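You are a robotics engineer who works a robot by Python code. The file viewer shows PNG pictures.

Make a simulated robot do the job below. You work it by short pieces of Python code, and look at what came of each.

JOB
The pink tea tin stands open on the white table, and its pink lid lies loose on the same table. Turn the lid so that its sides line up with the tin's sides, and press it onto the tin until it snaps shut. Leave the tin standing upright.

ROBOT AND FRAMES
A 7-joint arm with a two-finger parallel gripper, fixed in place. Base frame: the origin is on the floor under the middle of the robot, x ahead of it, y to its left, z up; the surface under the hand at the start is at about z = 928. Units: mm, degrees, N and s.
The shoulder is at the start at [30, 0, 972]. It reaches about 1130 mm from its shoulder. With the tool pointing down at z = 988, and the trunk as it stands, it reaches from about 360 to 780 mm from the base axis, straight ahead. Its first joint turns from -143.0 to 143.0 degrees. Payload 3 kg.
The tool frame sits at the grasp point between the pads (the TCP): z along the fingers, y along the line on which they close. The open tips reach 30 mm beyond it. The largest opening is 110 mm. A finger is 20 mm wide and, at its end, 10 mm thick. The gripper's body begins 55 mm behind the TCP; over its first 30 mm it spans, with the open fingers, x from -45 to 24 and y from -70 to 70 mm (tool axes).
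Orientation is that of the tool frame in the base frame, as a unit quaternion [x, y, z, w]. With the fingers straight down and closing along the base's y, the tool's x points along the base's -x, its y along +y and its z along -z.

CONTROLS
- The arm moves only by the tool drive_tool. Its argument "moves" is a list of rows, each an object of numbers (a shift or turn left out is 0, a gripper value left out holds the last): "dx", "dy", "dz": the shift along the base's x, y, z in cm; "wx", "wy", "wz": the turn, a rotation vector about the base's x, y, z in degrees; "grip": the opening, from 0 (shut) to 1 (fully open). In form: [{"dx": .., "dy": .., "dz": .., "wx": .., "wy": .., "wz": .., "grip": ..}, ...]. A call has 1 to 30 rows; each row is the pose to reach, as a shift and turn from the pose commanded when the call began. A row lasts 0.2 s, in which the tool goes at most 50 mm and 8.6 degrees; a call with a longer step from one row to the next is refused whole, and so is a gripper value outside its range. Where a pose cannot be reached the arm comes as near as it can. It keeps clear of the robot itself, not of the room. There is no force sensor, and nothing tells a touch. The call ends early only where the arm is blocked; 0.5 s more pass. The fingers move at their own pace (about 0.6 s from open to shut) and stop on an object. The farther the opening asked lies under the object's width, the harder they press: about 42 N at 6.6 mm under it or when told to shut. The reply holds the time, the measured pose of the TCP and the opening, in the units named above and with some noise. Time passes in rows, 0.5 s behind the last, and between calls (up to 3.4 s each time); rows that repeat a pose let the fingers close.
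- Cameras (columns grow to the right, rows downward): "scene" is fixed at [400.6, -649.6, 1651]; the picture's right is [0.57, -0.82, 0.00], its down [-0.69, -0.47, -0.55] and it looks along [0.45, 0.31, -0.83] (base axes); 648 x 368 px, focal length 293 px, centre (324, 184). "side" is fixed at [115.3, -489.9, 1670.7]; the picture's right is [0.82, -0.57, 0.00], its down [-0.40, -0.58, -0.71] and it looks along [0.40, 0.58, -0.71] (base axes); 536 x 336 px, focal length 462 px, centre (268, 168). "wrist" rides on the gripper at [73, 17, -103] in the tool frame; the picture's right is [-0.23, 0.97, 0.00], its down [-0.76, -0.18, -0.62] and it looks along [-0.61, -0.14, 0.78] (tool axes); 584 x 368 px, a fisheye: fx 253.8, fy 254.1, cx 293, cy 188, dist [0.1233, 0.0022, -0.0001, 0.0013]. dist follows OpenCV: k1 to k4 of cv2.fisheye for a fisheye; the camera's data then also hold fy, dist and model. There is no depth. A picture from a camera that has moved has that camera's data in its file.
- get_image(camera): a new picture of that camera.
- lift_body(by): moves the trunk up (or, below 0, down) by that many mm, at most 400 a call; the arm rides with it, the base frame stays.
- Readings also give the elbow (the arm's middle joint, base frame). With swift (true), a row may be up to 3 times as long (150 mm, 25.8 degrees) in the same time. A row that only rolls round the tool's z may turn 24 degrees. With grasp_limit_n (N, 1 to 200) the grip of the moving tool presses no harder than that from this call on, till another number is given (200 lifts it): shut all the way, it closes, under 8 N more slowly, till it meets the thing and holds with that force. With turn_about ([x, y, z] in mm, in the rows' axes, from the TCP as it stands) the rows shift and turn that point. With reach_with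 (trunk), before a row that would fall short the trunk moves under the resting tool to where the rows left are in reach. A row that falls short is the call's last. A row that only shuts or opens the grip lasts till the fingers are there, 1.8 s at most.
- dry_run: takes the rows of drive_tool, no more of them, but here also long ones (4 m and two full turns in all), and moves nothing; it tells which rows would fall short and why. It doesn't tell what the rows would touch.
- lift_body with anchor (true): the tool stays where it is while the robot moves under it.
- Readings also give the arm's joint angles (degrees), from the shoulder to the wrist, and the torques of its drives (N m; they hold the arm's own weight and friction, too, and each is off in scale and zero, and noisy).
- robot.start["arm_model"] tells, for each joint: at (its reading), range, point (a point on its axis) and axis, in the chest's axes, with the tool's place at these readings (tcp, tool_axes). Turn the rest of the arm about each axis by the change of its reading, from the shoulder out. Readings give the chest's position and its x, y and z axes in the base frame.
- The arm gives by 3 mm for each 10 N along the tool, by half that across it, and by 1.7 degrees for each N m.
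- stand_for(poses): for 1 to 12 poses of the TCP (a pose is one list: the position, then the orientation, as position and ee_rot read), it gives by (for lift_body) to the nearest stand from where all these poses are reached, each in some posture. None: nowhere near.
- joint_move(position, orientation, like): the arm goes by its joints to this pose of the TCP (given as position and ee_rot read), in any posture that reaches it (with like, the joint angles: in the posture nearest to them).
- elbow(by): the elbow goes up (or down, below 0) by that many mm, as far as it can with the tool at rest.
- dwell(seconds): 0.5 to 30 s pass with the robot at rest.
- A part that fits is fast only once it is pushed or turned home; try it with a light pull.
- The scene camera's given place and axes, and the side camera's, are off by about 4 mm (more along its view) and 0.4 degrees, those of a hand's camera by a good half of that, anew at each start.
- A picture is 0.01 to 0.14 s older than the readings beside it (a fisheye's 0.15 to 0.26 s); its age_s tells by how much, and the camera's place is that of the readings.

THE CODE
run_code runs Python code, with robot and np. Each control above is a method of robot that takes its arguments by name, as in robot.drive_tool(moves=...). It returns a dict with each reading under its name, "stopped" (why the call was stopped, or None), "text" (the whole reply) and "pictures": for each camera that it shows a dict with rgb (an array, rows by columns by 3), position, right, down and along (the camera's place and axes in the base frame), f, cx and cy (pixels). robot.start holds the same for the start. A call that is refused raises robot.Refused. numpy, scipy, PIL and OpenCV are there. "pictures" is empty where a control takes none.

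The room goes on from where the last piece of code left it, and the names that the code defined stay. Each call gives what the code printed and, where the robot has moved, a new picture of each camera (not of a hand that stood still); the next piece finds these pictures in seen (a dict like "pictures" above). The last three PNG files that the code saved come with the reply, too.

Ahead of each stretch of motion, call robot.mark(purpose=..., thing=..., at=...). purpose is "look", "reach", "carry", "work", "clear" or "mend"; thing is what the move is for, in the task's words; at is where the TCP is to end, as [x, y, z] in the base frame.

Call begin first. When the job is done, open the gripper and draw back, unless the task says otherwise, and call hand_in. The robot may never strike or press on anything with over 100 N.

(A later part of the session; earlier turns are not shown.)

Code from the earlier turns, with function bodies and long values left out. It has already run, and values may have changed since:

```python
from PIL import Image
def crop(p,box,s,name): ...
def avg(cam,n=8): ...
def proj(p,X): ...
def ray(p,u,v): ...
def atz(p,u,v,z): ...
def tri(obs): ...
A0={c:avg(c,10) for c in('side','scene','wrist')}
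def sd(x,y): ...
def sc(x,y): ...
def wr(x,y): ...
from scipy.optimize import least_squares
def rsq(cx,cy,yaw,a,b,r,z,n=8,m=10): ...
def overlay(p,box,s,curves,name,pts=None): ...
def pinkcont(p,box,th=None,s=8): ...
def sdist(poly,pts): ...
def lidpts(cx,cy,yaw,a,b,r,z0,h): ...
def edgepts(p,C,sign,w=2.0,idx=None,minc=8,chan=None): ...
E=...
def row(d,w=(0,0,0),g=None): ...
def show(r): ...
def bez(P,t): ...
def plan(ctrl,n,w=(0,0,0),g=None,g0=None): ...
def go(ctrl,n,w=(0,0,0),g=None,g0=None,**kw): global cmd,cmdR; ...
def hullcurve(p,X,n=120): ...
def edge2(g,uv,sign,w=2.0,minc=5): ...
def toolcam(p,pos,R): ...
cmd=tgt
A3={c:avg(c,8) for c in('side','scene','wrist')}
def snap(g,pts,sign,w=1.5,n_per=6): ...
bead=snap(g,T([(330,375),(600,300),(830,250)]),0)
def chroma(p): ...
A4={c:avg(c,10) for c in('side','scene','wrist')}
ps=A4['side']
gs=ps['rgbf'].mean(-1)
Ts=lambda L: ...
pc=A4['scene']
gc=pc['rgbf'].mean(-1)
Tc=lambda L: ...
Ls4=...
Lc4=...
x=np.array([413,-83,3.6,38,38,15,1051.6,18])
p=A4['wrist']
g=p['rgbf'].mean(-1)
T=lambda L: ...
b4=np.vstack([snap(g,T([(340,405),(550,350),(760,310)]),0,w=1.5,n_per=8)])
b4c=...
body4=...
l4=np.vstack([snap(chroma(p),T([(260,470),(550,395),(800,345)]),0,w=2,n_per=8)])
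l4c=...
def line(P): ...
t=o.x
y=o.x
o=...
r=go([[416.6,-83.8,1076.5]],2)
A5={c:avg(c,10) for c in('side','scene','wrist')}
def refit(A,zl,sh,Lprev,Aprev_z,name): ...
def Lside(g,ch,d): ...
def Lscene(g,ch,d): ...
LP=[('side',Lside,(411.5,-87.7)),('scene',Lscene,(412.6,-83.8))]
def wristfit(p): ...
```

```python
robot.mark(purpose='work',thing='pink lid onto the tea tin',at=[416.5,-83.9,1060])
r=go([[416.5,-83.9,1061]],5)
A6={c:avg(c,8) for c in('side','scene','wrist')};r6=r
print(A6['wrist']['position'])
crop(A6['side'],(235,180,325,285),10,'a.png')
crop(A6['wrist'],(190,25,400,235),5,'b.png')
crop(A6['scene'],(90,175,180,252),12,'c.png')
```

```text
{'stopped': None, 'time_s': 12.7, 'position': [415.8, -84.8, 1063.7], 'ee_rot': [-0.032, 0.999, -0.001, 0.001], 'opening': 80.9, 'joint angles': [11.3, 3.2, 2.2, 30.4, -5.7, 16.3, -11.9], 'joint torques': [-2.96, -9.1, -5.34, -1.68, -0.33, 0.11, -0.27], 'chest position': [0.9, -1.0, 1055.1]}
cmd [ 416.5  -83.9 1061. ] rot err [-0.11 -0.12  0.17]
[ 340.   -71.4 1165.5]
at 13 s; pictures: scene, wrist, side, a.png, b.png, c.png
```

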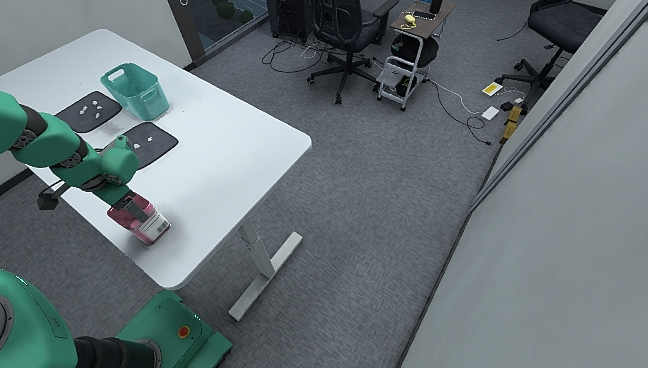

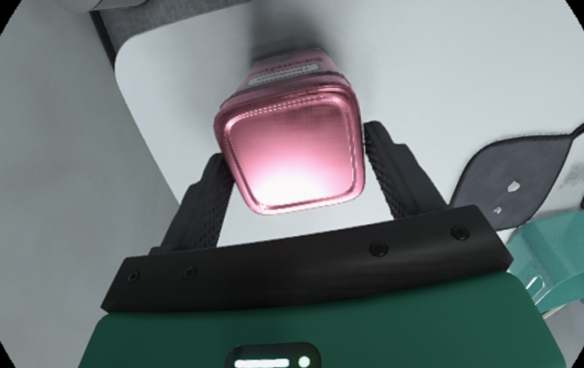

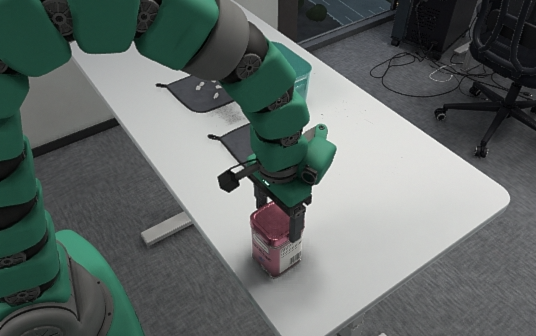

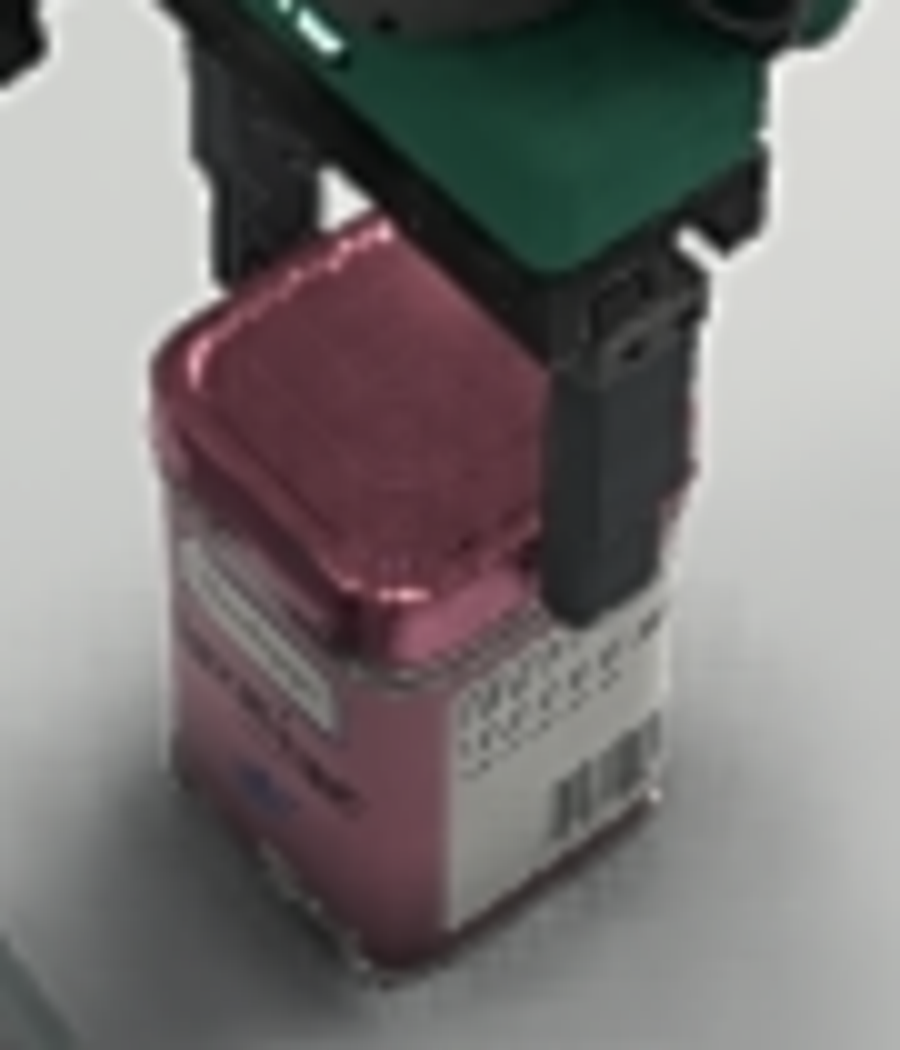

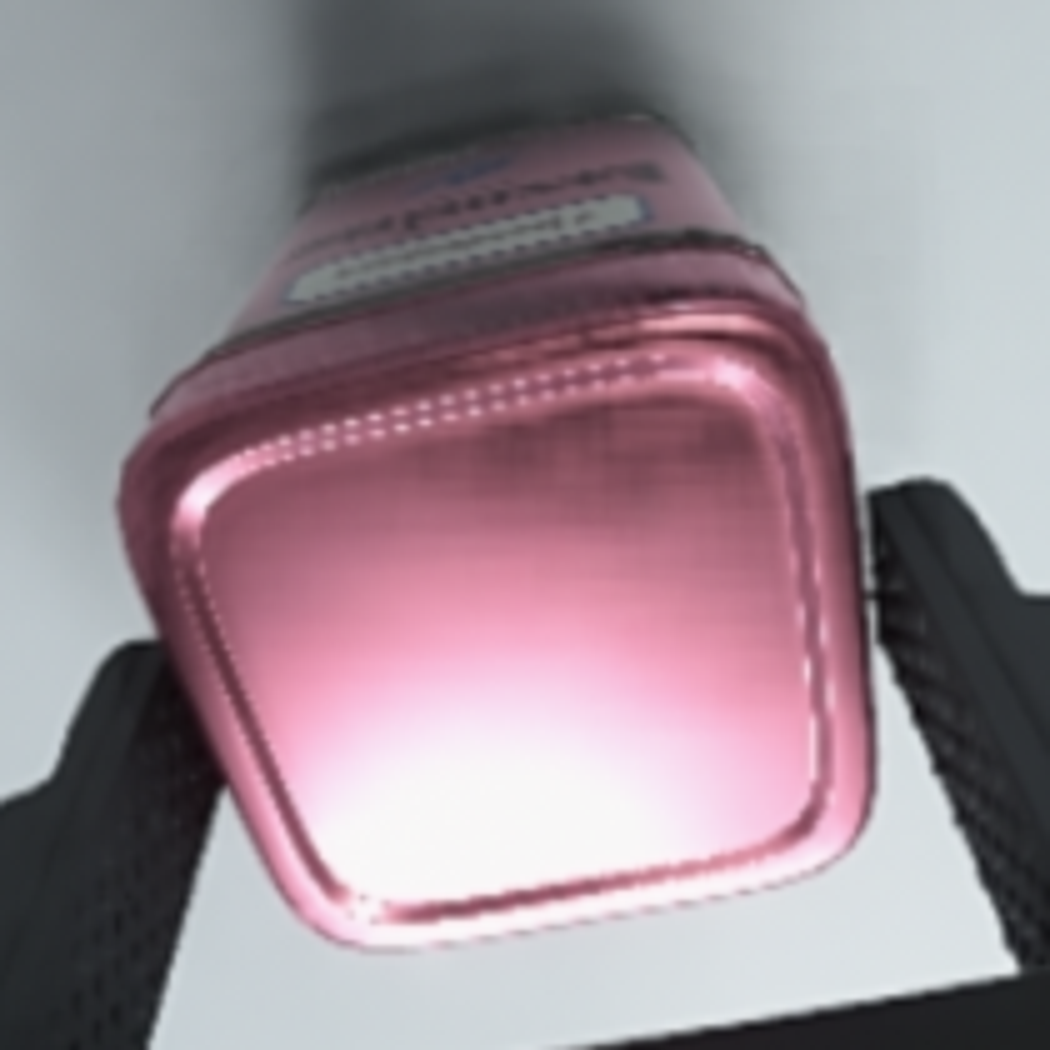

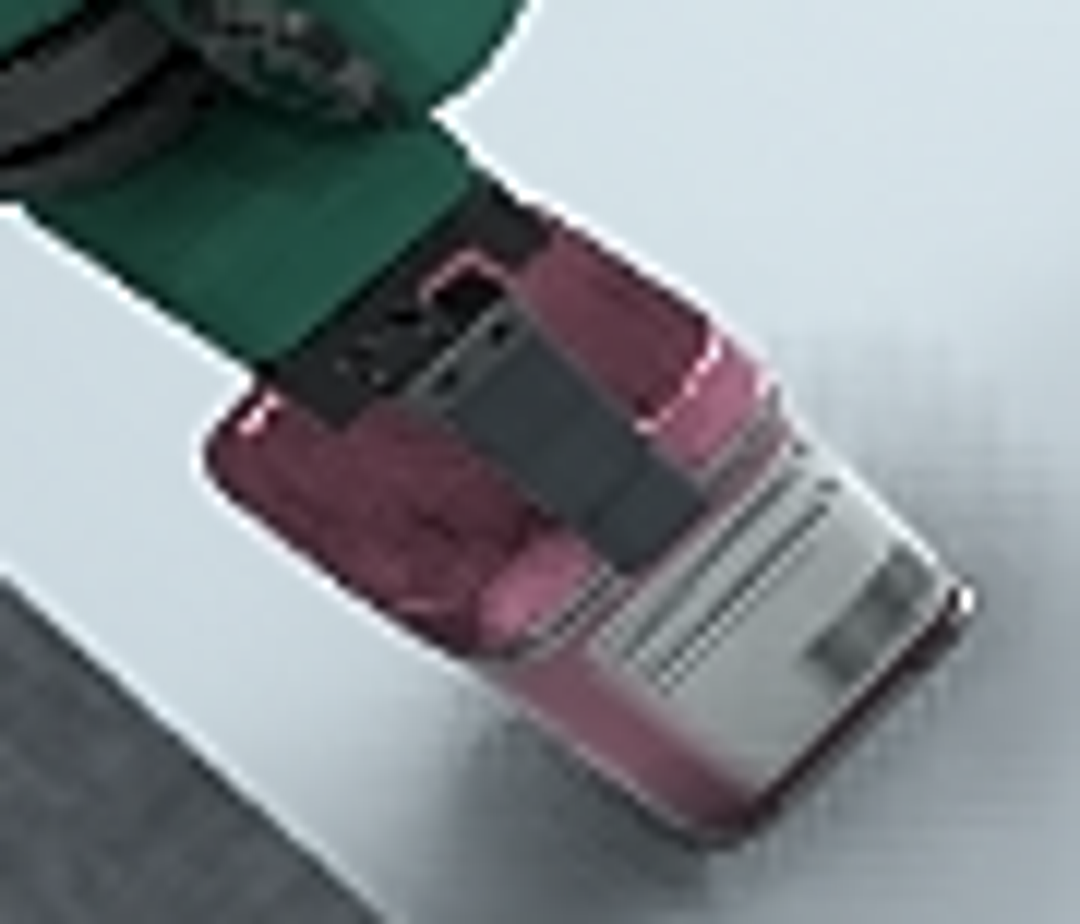

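```python
robot.mark(purpose='work',thing='press the pink lid shut',at=[416.5,-83.9,1059])
r=go([[416.7,-83.8,1048]],5)
A7={c:avg(c,8) for c in('side','scene','wrist')};r7=r
print(A7['wrist']['position'])
crop(A7['side'],(235,180,325,285),10,'a.png')
crop(A7['wrist'],(190,25,400,235),5,'b.png')
crop(A7['scene'],(90,175,180,252),12,'c.png')
```

```text
{'stopped': None, 'time_s': 13.8, 'position': [415.9, -83.7, 1060.4], 'ee_rot': [-0.031, 1.0, 0.001, 0.001], 'opening': 80.9, 'joint angles': [11.3, 3.4, 2.3, 30.4, -5.7, 16.1, -11.9], 'joint torques': [-3.59, 13.79, -4.63, 19.61, 0.03, 2.57, -0.27], 'chest position': [-0.3, -0.4, 1055.7]}
cmd [ 416.7  -83.8 1048. ] rot err [ 0.12 -0.11  0.05]
[ 340.5  -72.2 1162.5]
at 14 s; pictures: scene, wrist, side, a.png, b.png, c.png
```

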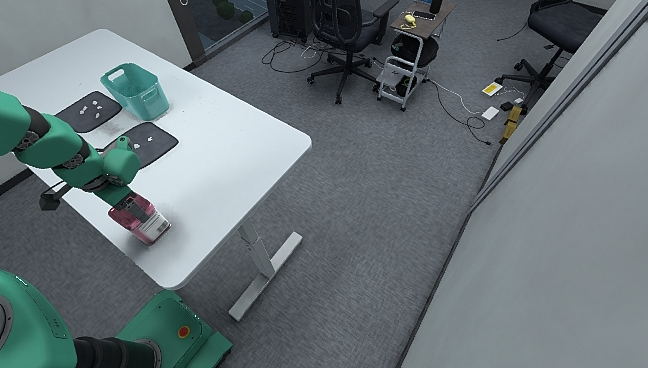

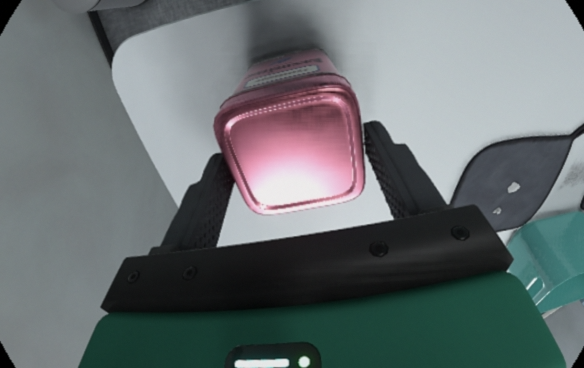

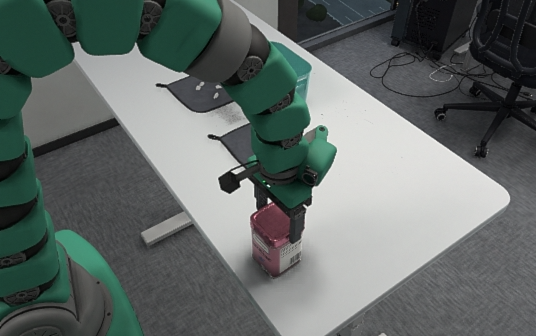

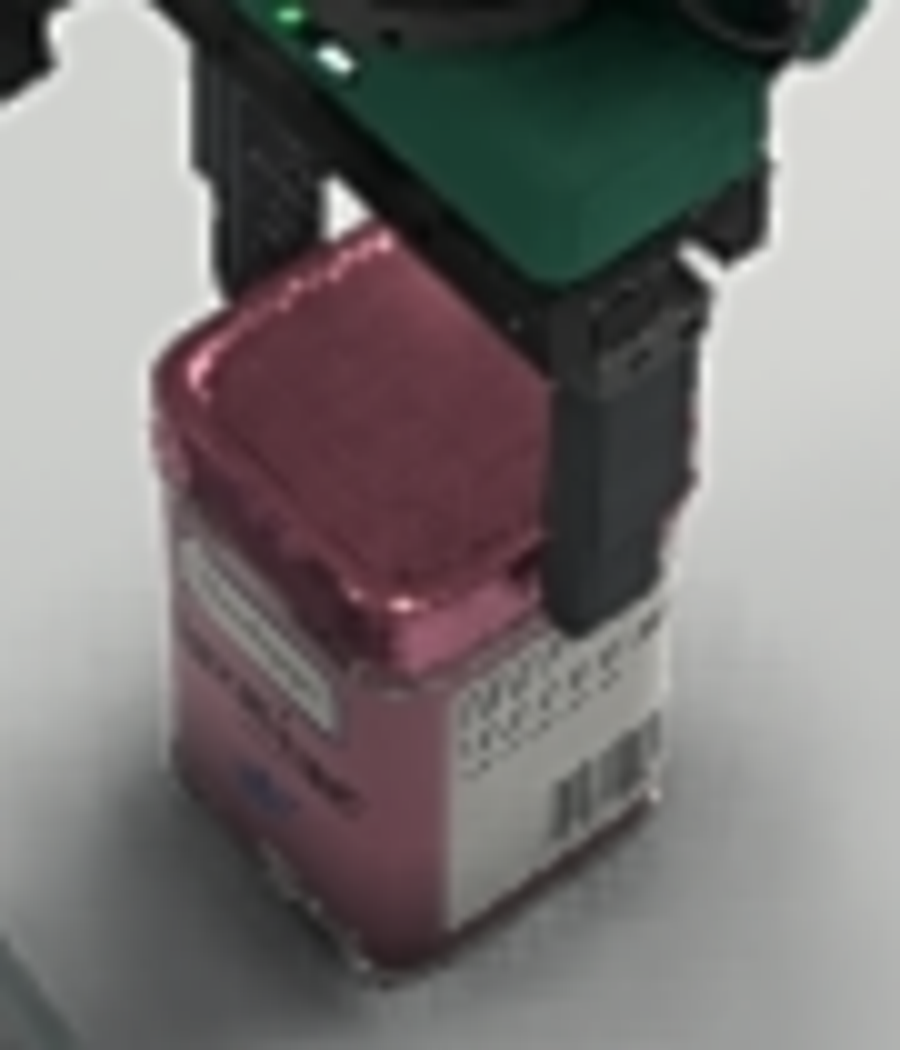

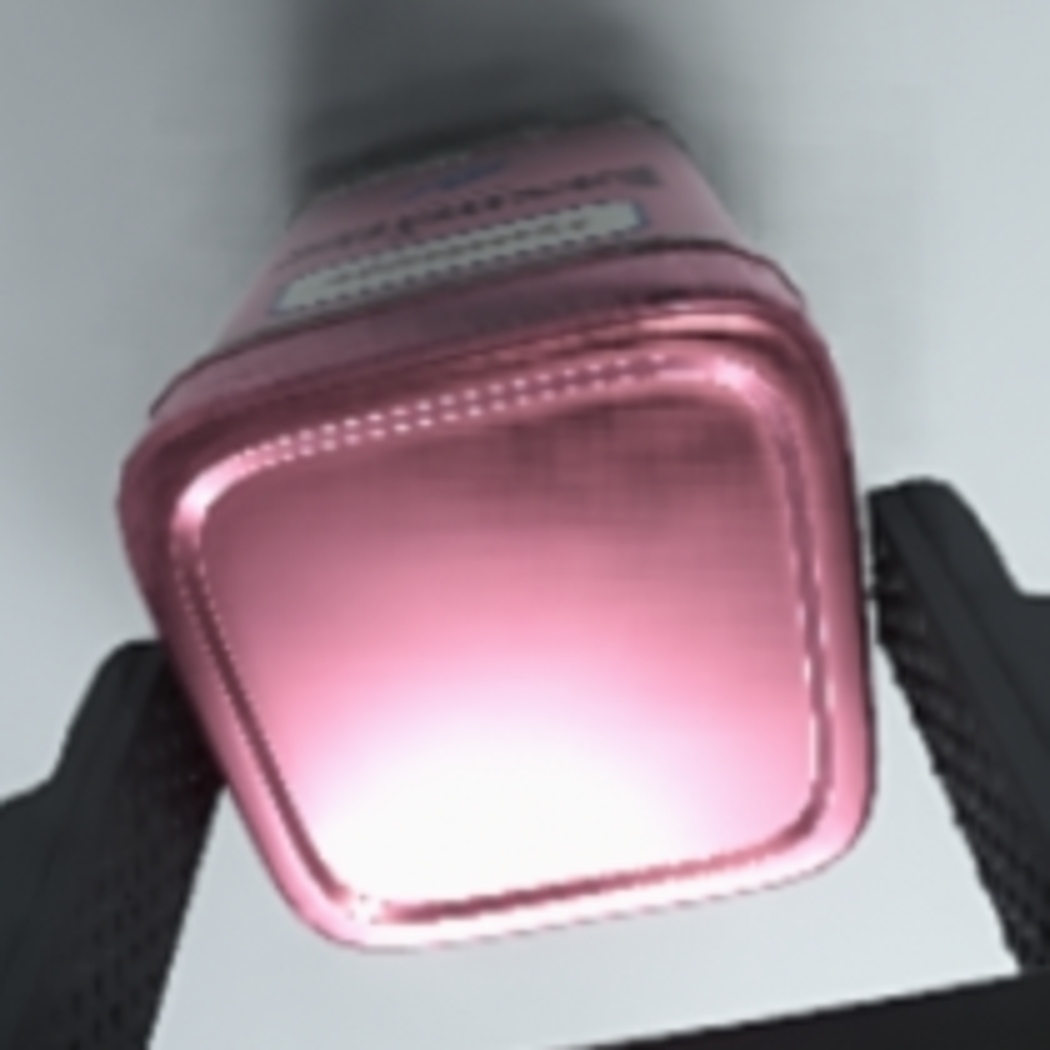

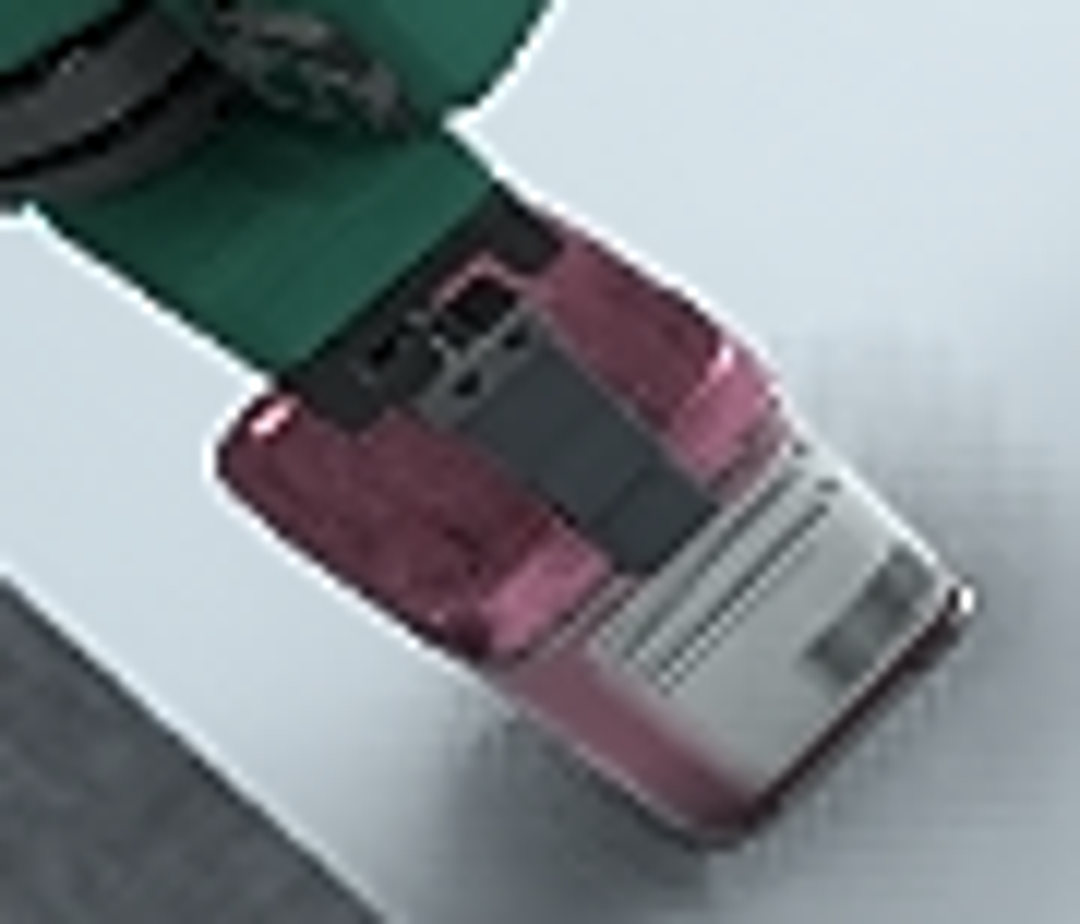

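```python
robot.mark(purpose='work',thing='press the pink lid shut and try it with a light pull',at=[416.5,-83.9,1064])
zs=[1045.5,1044,1046,1052,1058,1061,1062.5]
r=robot.drive_tool(moves=[row([0,0,z-cmd[2]]) for z in zs]);cmd[2]=zs[-1];show(r)
A8={c:avg(c,8) for c in('side','scene','wrist')};r8=r
print(A8['wrist']['position'])
def sbs(ps_,box,s,name):
    ims=[Image.fromarray(p['rgb']).crop(box).resize(((box[2]-box[0])*s,(box[3]-box[1])*s),Image.BICUBIC) for p in ps_]
    W=Image.new('RGB',(sum(i.width for i in ims),ims[0].height));x=0
    for i in ims:W.paste(i,(x,0));x+=i.width
    W.save(name)
sbs([A7['side'],A8['side']],(240,190,315,285),9,'a.png')
sbs([A7['wrist'],A8['wrist']],(205,30,370,135),4,'b.png')
sbs([A7['scene'],A8['scene']],(100,185,180,252),9,'c.png')
```

```text
{'stopped': None, 'time_s': 15.7, 'position': [416.9, -83.9, 1065.0], 'ee_rot': [-0.031, 1.0, 0.0, 0.0], 'opening': 80.9, 'joint angles': [11.2, 3.2, 2.2, 30.3, -5.7, 16.4, -11.8], 'joint torques': [-2.37, -10.88, -5.37, -2.92, -0.4, -0.14, -0.32], 'chest position': [0.1, -0.5, 1055.4]}
[ 342.1  -72.8 1165.8]
at 16 s; pictures: scene, wrist, side, a.png, b.png, c.png
```

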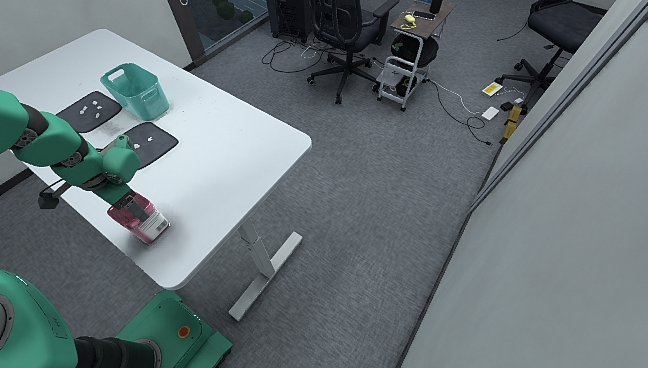

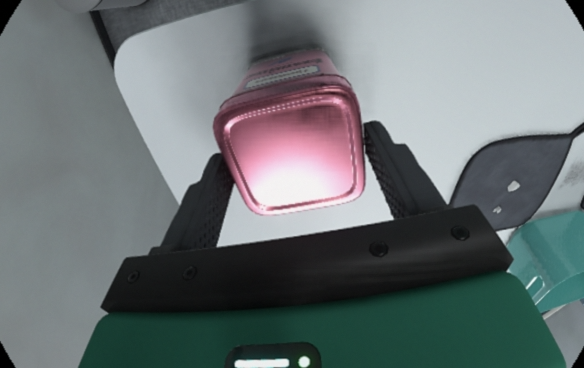

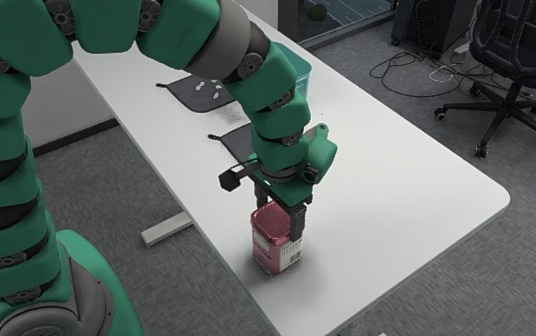

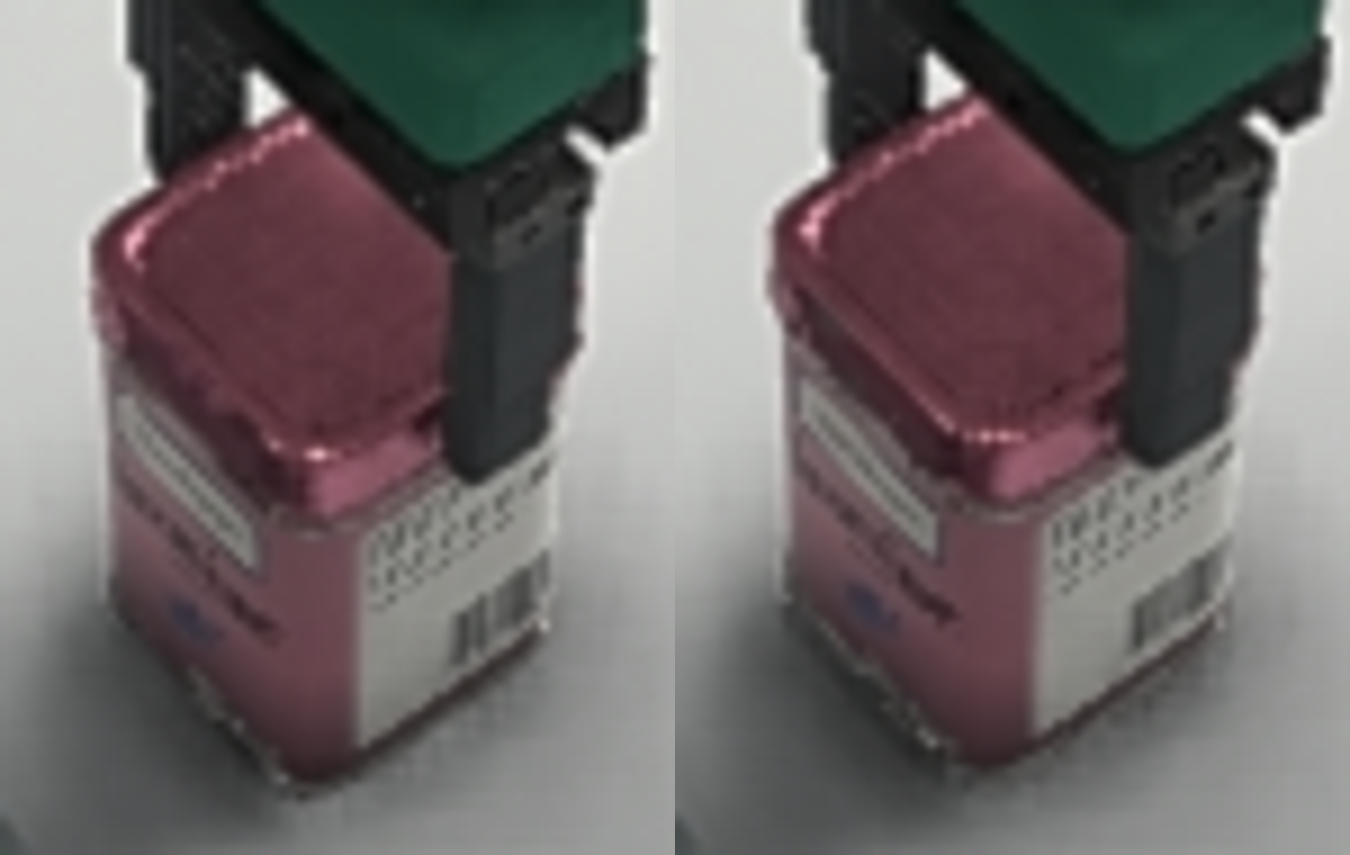

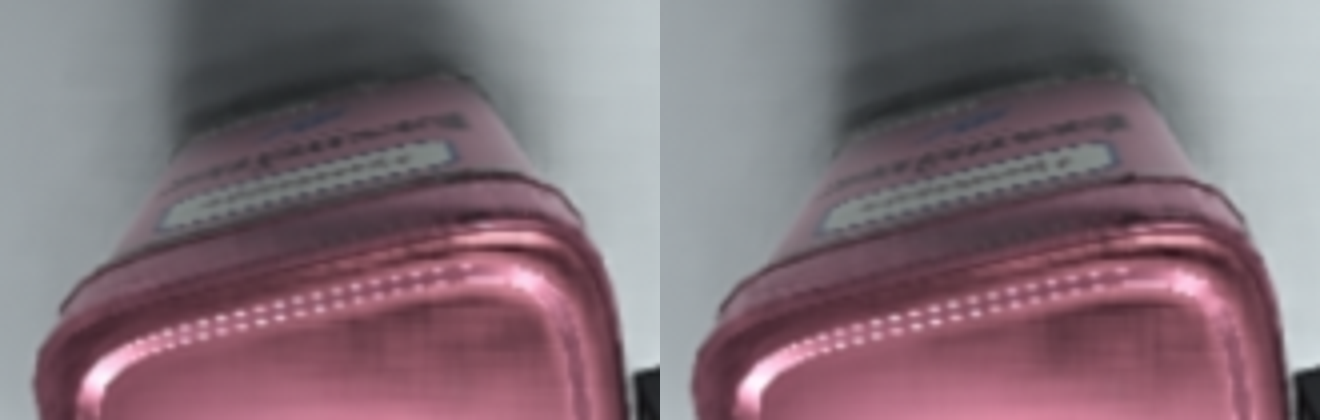

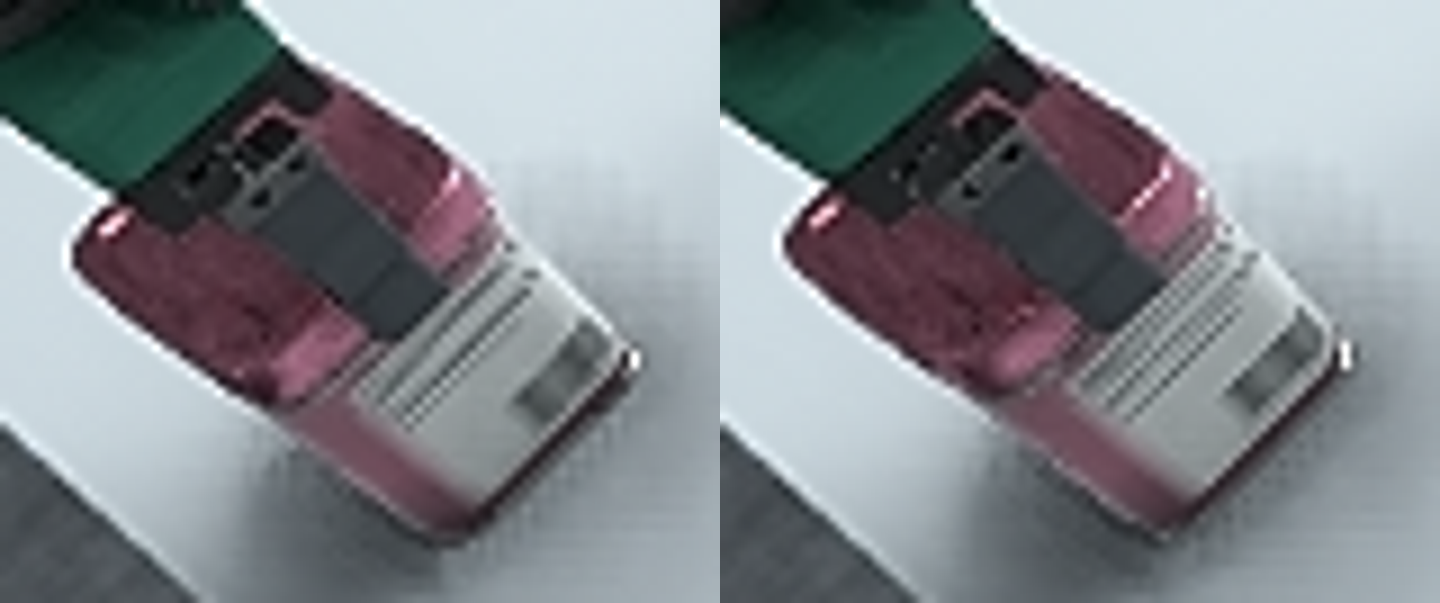

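```python
robot.mark(purpose='carry',thing='tea tin',at=[416.5,-83.9,1059.5])
r=go([[416.7,-83.8,1056.8]],2)
robot.mark(purpose='clear',thing='tea tin',at=[425,-84,1190])
tgt=np.array([425,-83.8,1188.])
rows=[row([0,0,0],g=1.0)]+plan([[416.7,-83.8,1130],tgt],7,g=1.0)
r=robot.drive_tool(moves=rows);cmd=tgt;show(r)
A9={c:avg(c,8) for c in('side','scene','wrist')}
sbs([A0['side'],A9['side']],(240,190,315,285),9,'a.png')
crop(A9['wrist'],(200,0,380,160),6,'b.png')
sbs([A0['scene'],A9['scene']],(100,185,180,252),9,'c.png')
```

```text
{'stopped': None, 'time_s': 16.2, 'position': [416.1, -83.9, 1059.4], 'ee_rot': [-0.031, 1.0, -0.001, 0.001], 'opening': 80.9, 'joint angles': [11.3, 3.3, 2.1, 30.5, -5.7, 16.0, -11.8], 'joint torques': [-3.01, -9.1, -5.43, -2.12, -0.38, 0.68, -0.29], 'chest position': [0.1, -0.5, 1055.5]}
cmd [ 416.7  -83.8 1056.8] rot err [-0.11 -0.12  0.05]
{'stopped': None, 'time_s': 18.7, 'position': [422.7, -83.6, 1189.0], 'ee_rot': [-0.033, 0.999, -0.001, 0.003], 'opening': 109.6, 'joint angles': [9.5, 1.3, 2.5, 25.3, -5.2, 24.9, -12.1], 'joint torques': [-2.67, -9.36, -5.73, -2.32, -0.4, 0.34, -0.32], 'chest position': [0.0, -0.5, 1055.5]}
at 19 s; pictures: scene, wrist, side, a.png, b.png, c.png
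```

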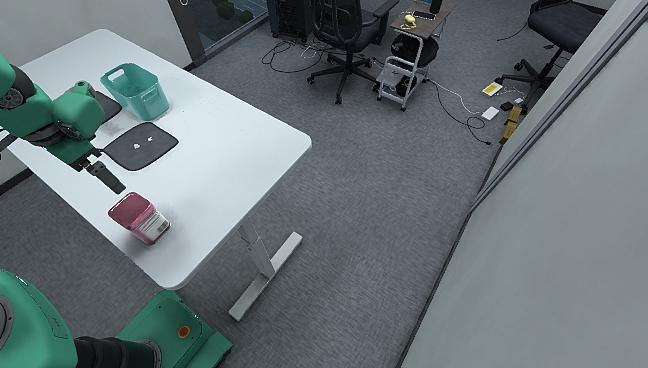

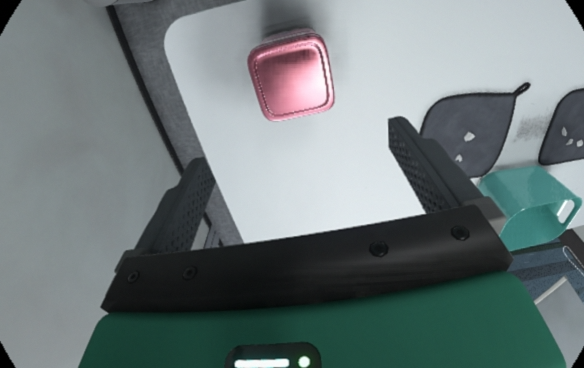

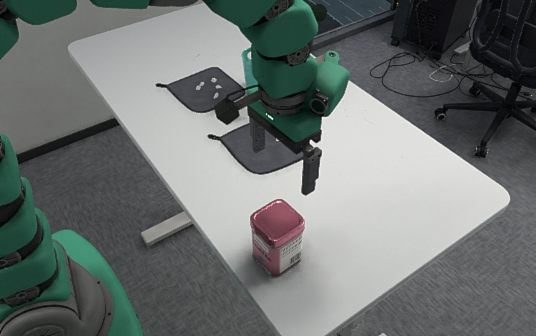

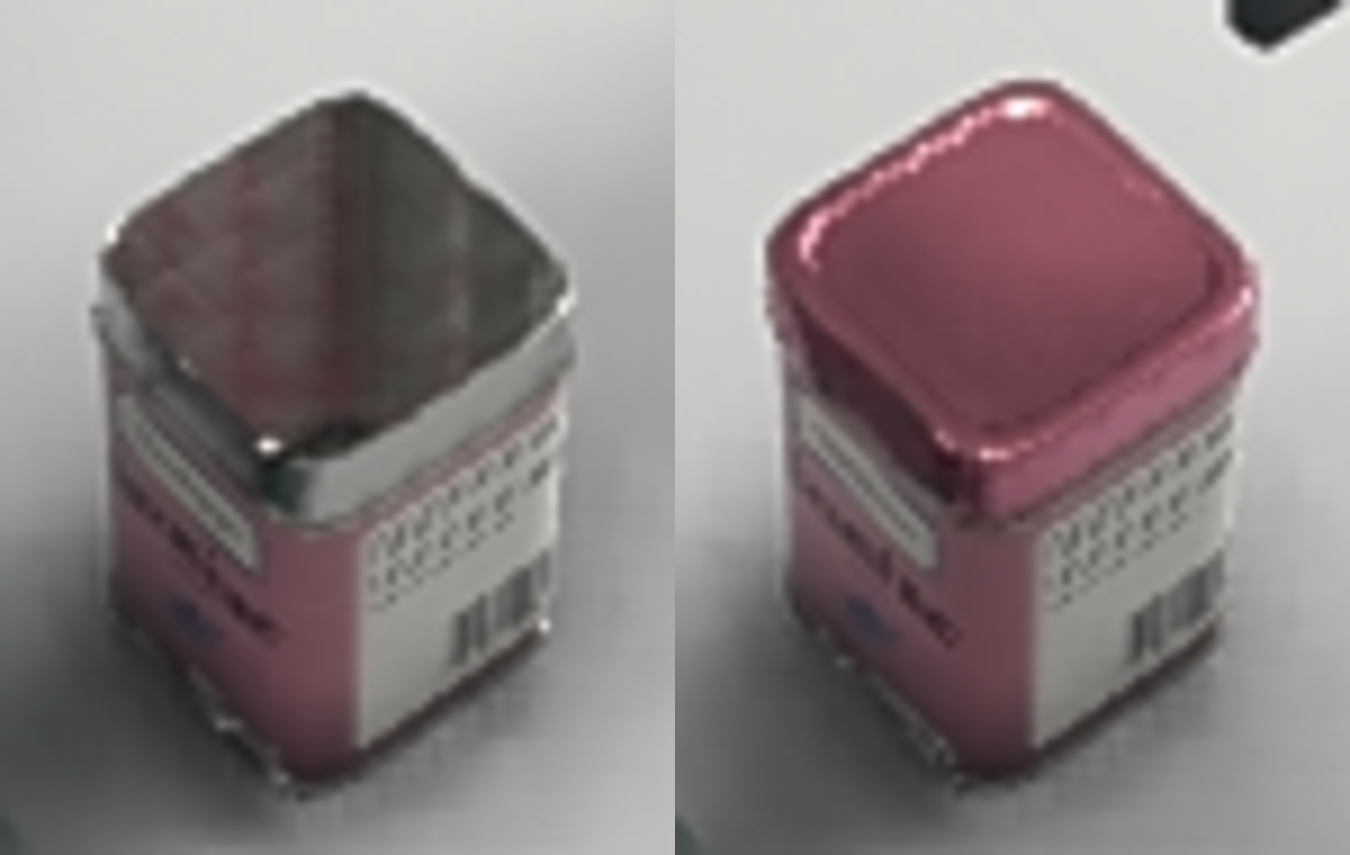

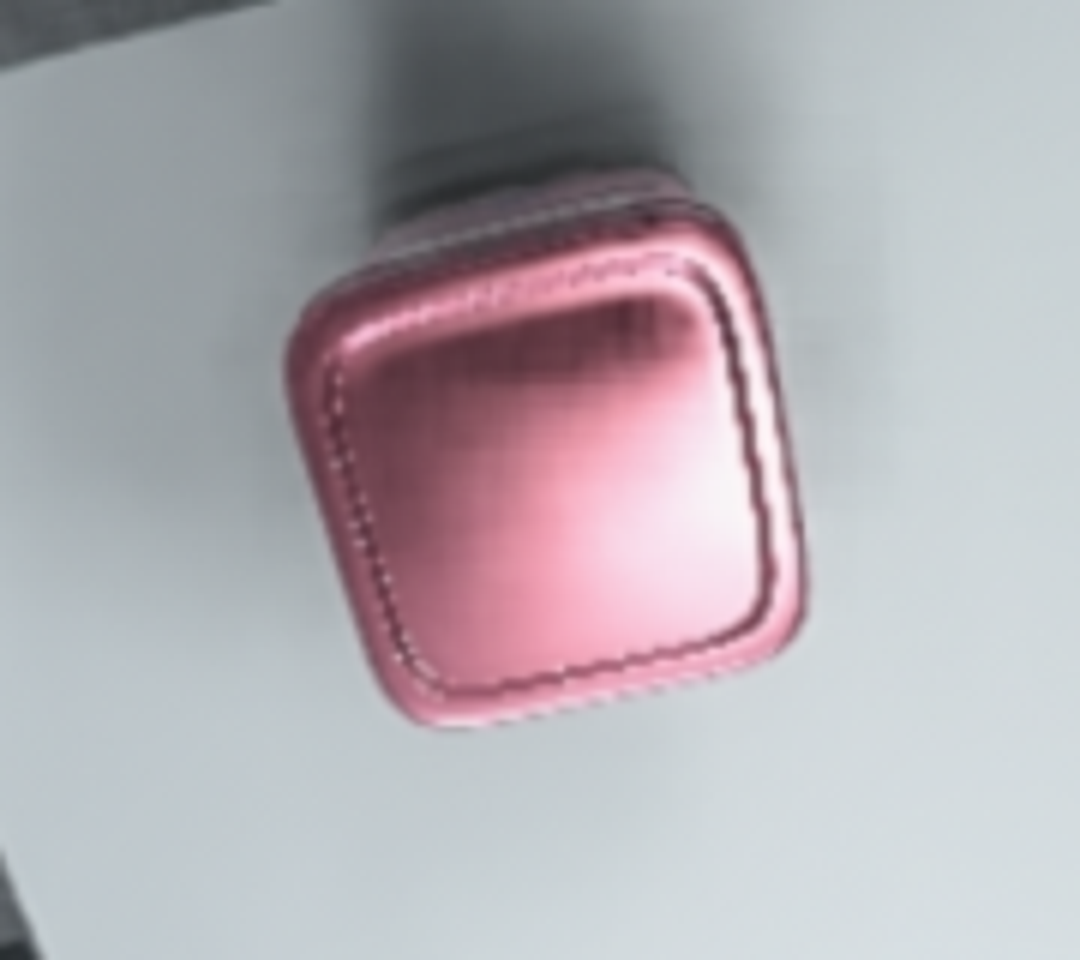

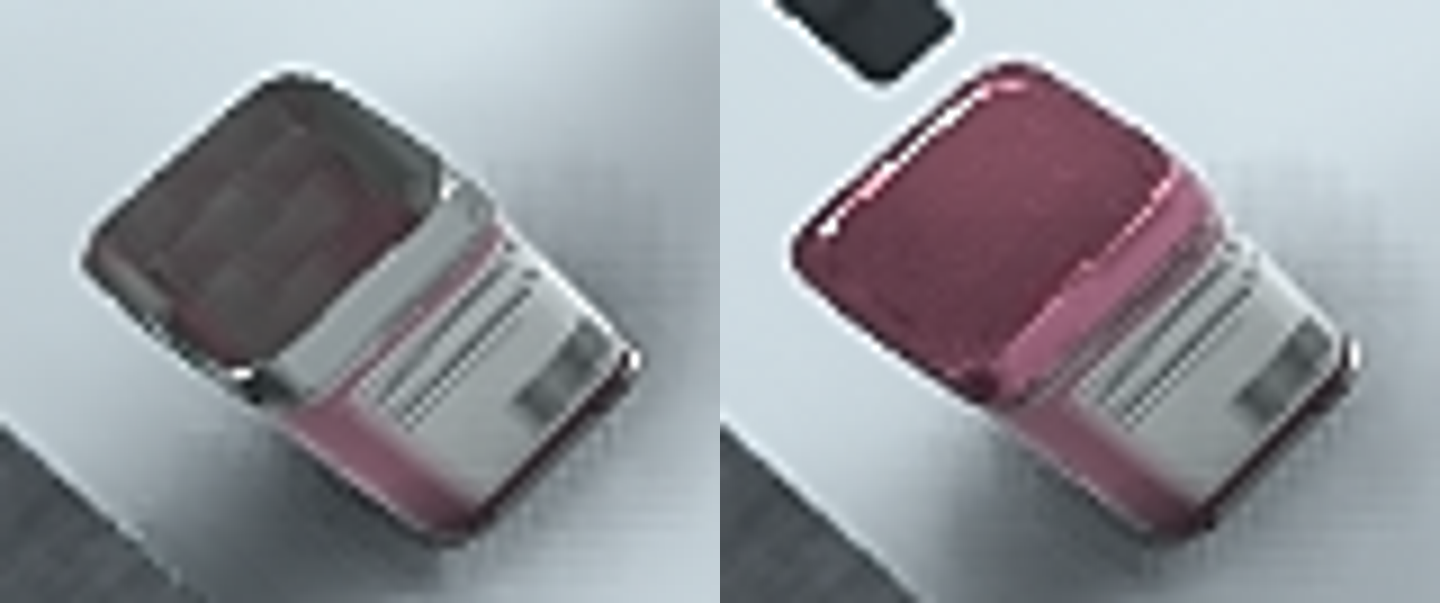

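Request:
hand_in()

```text
Handed in.
```

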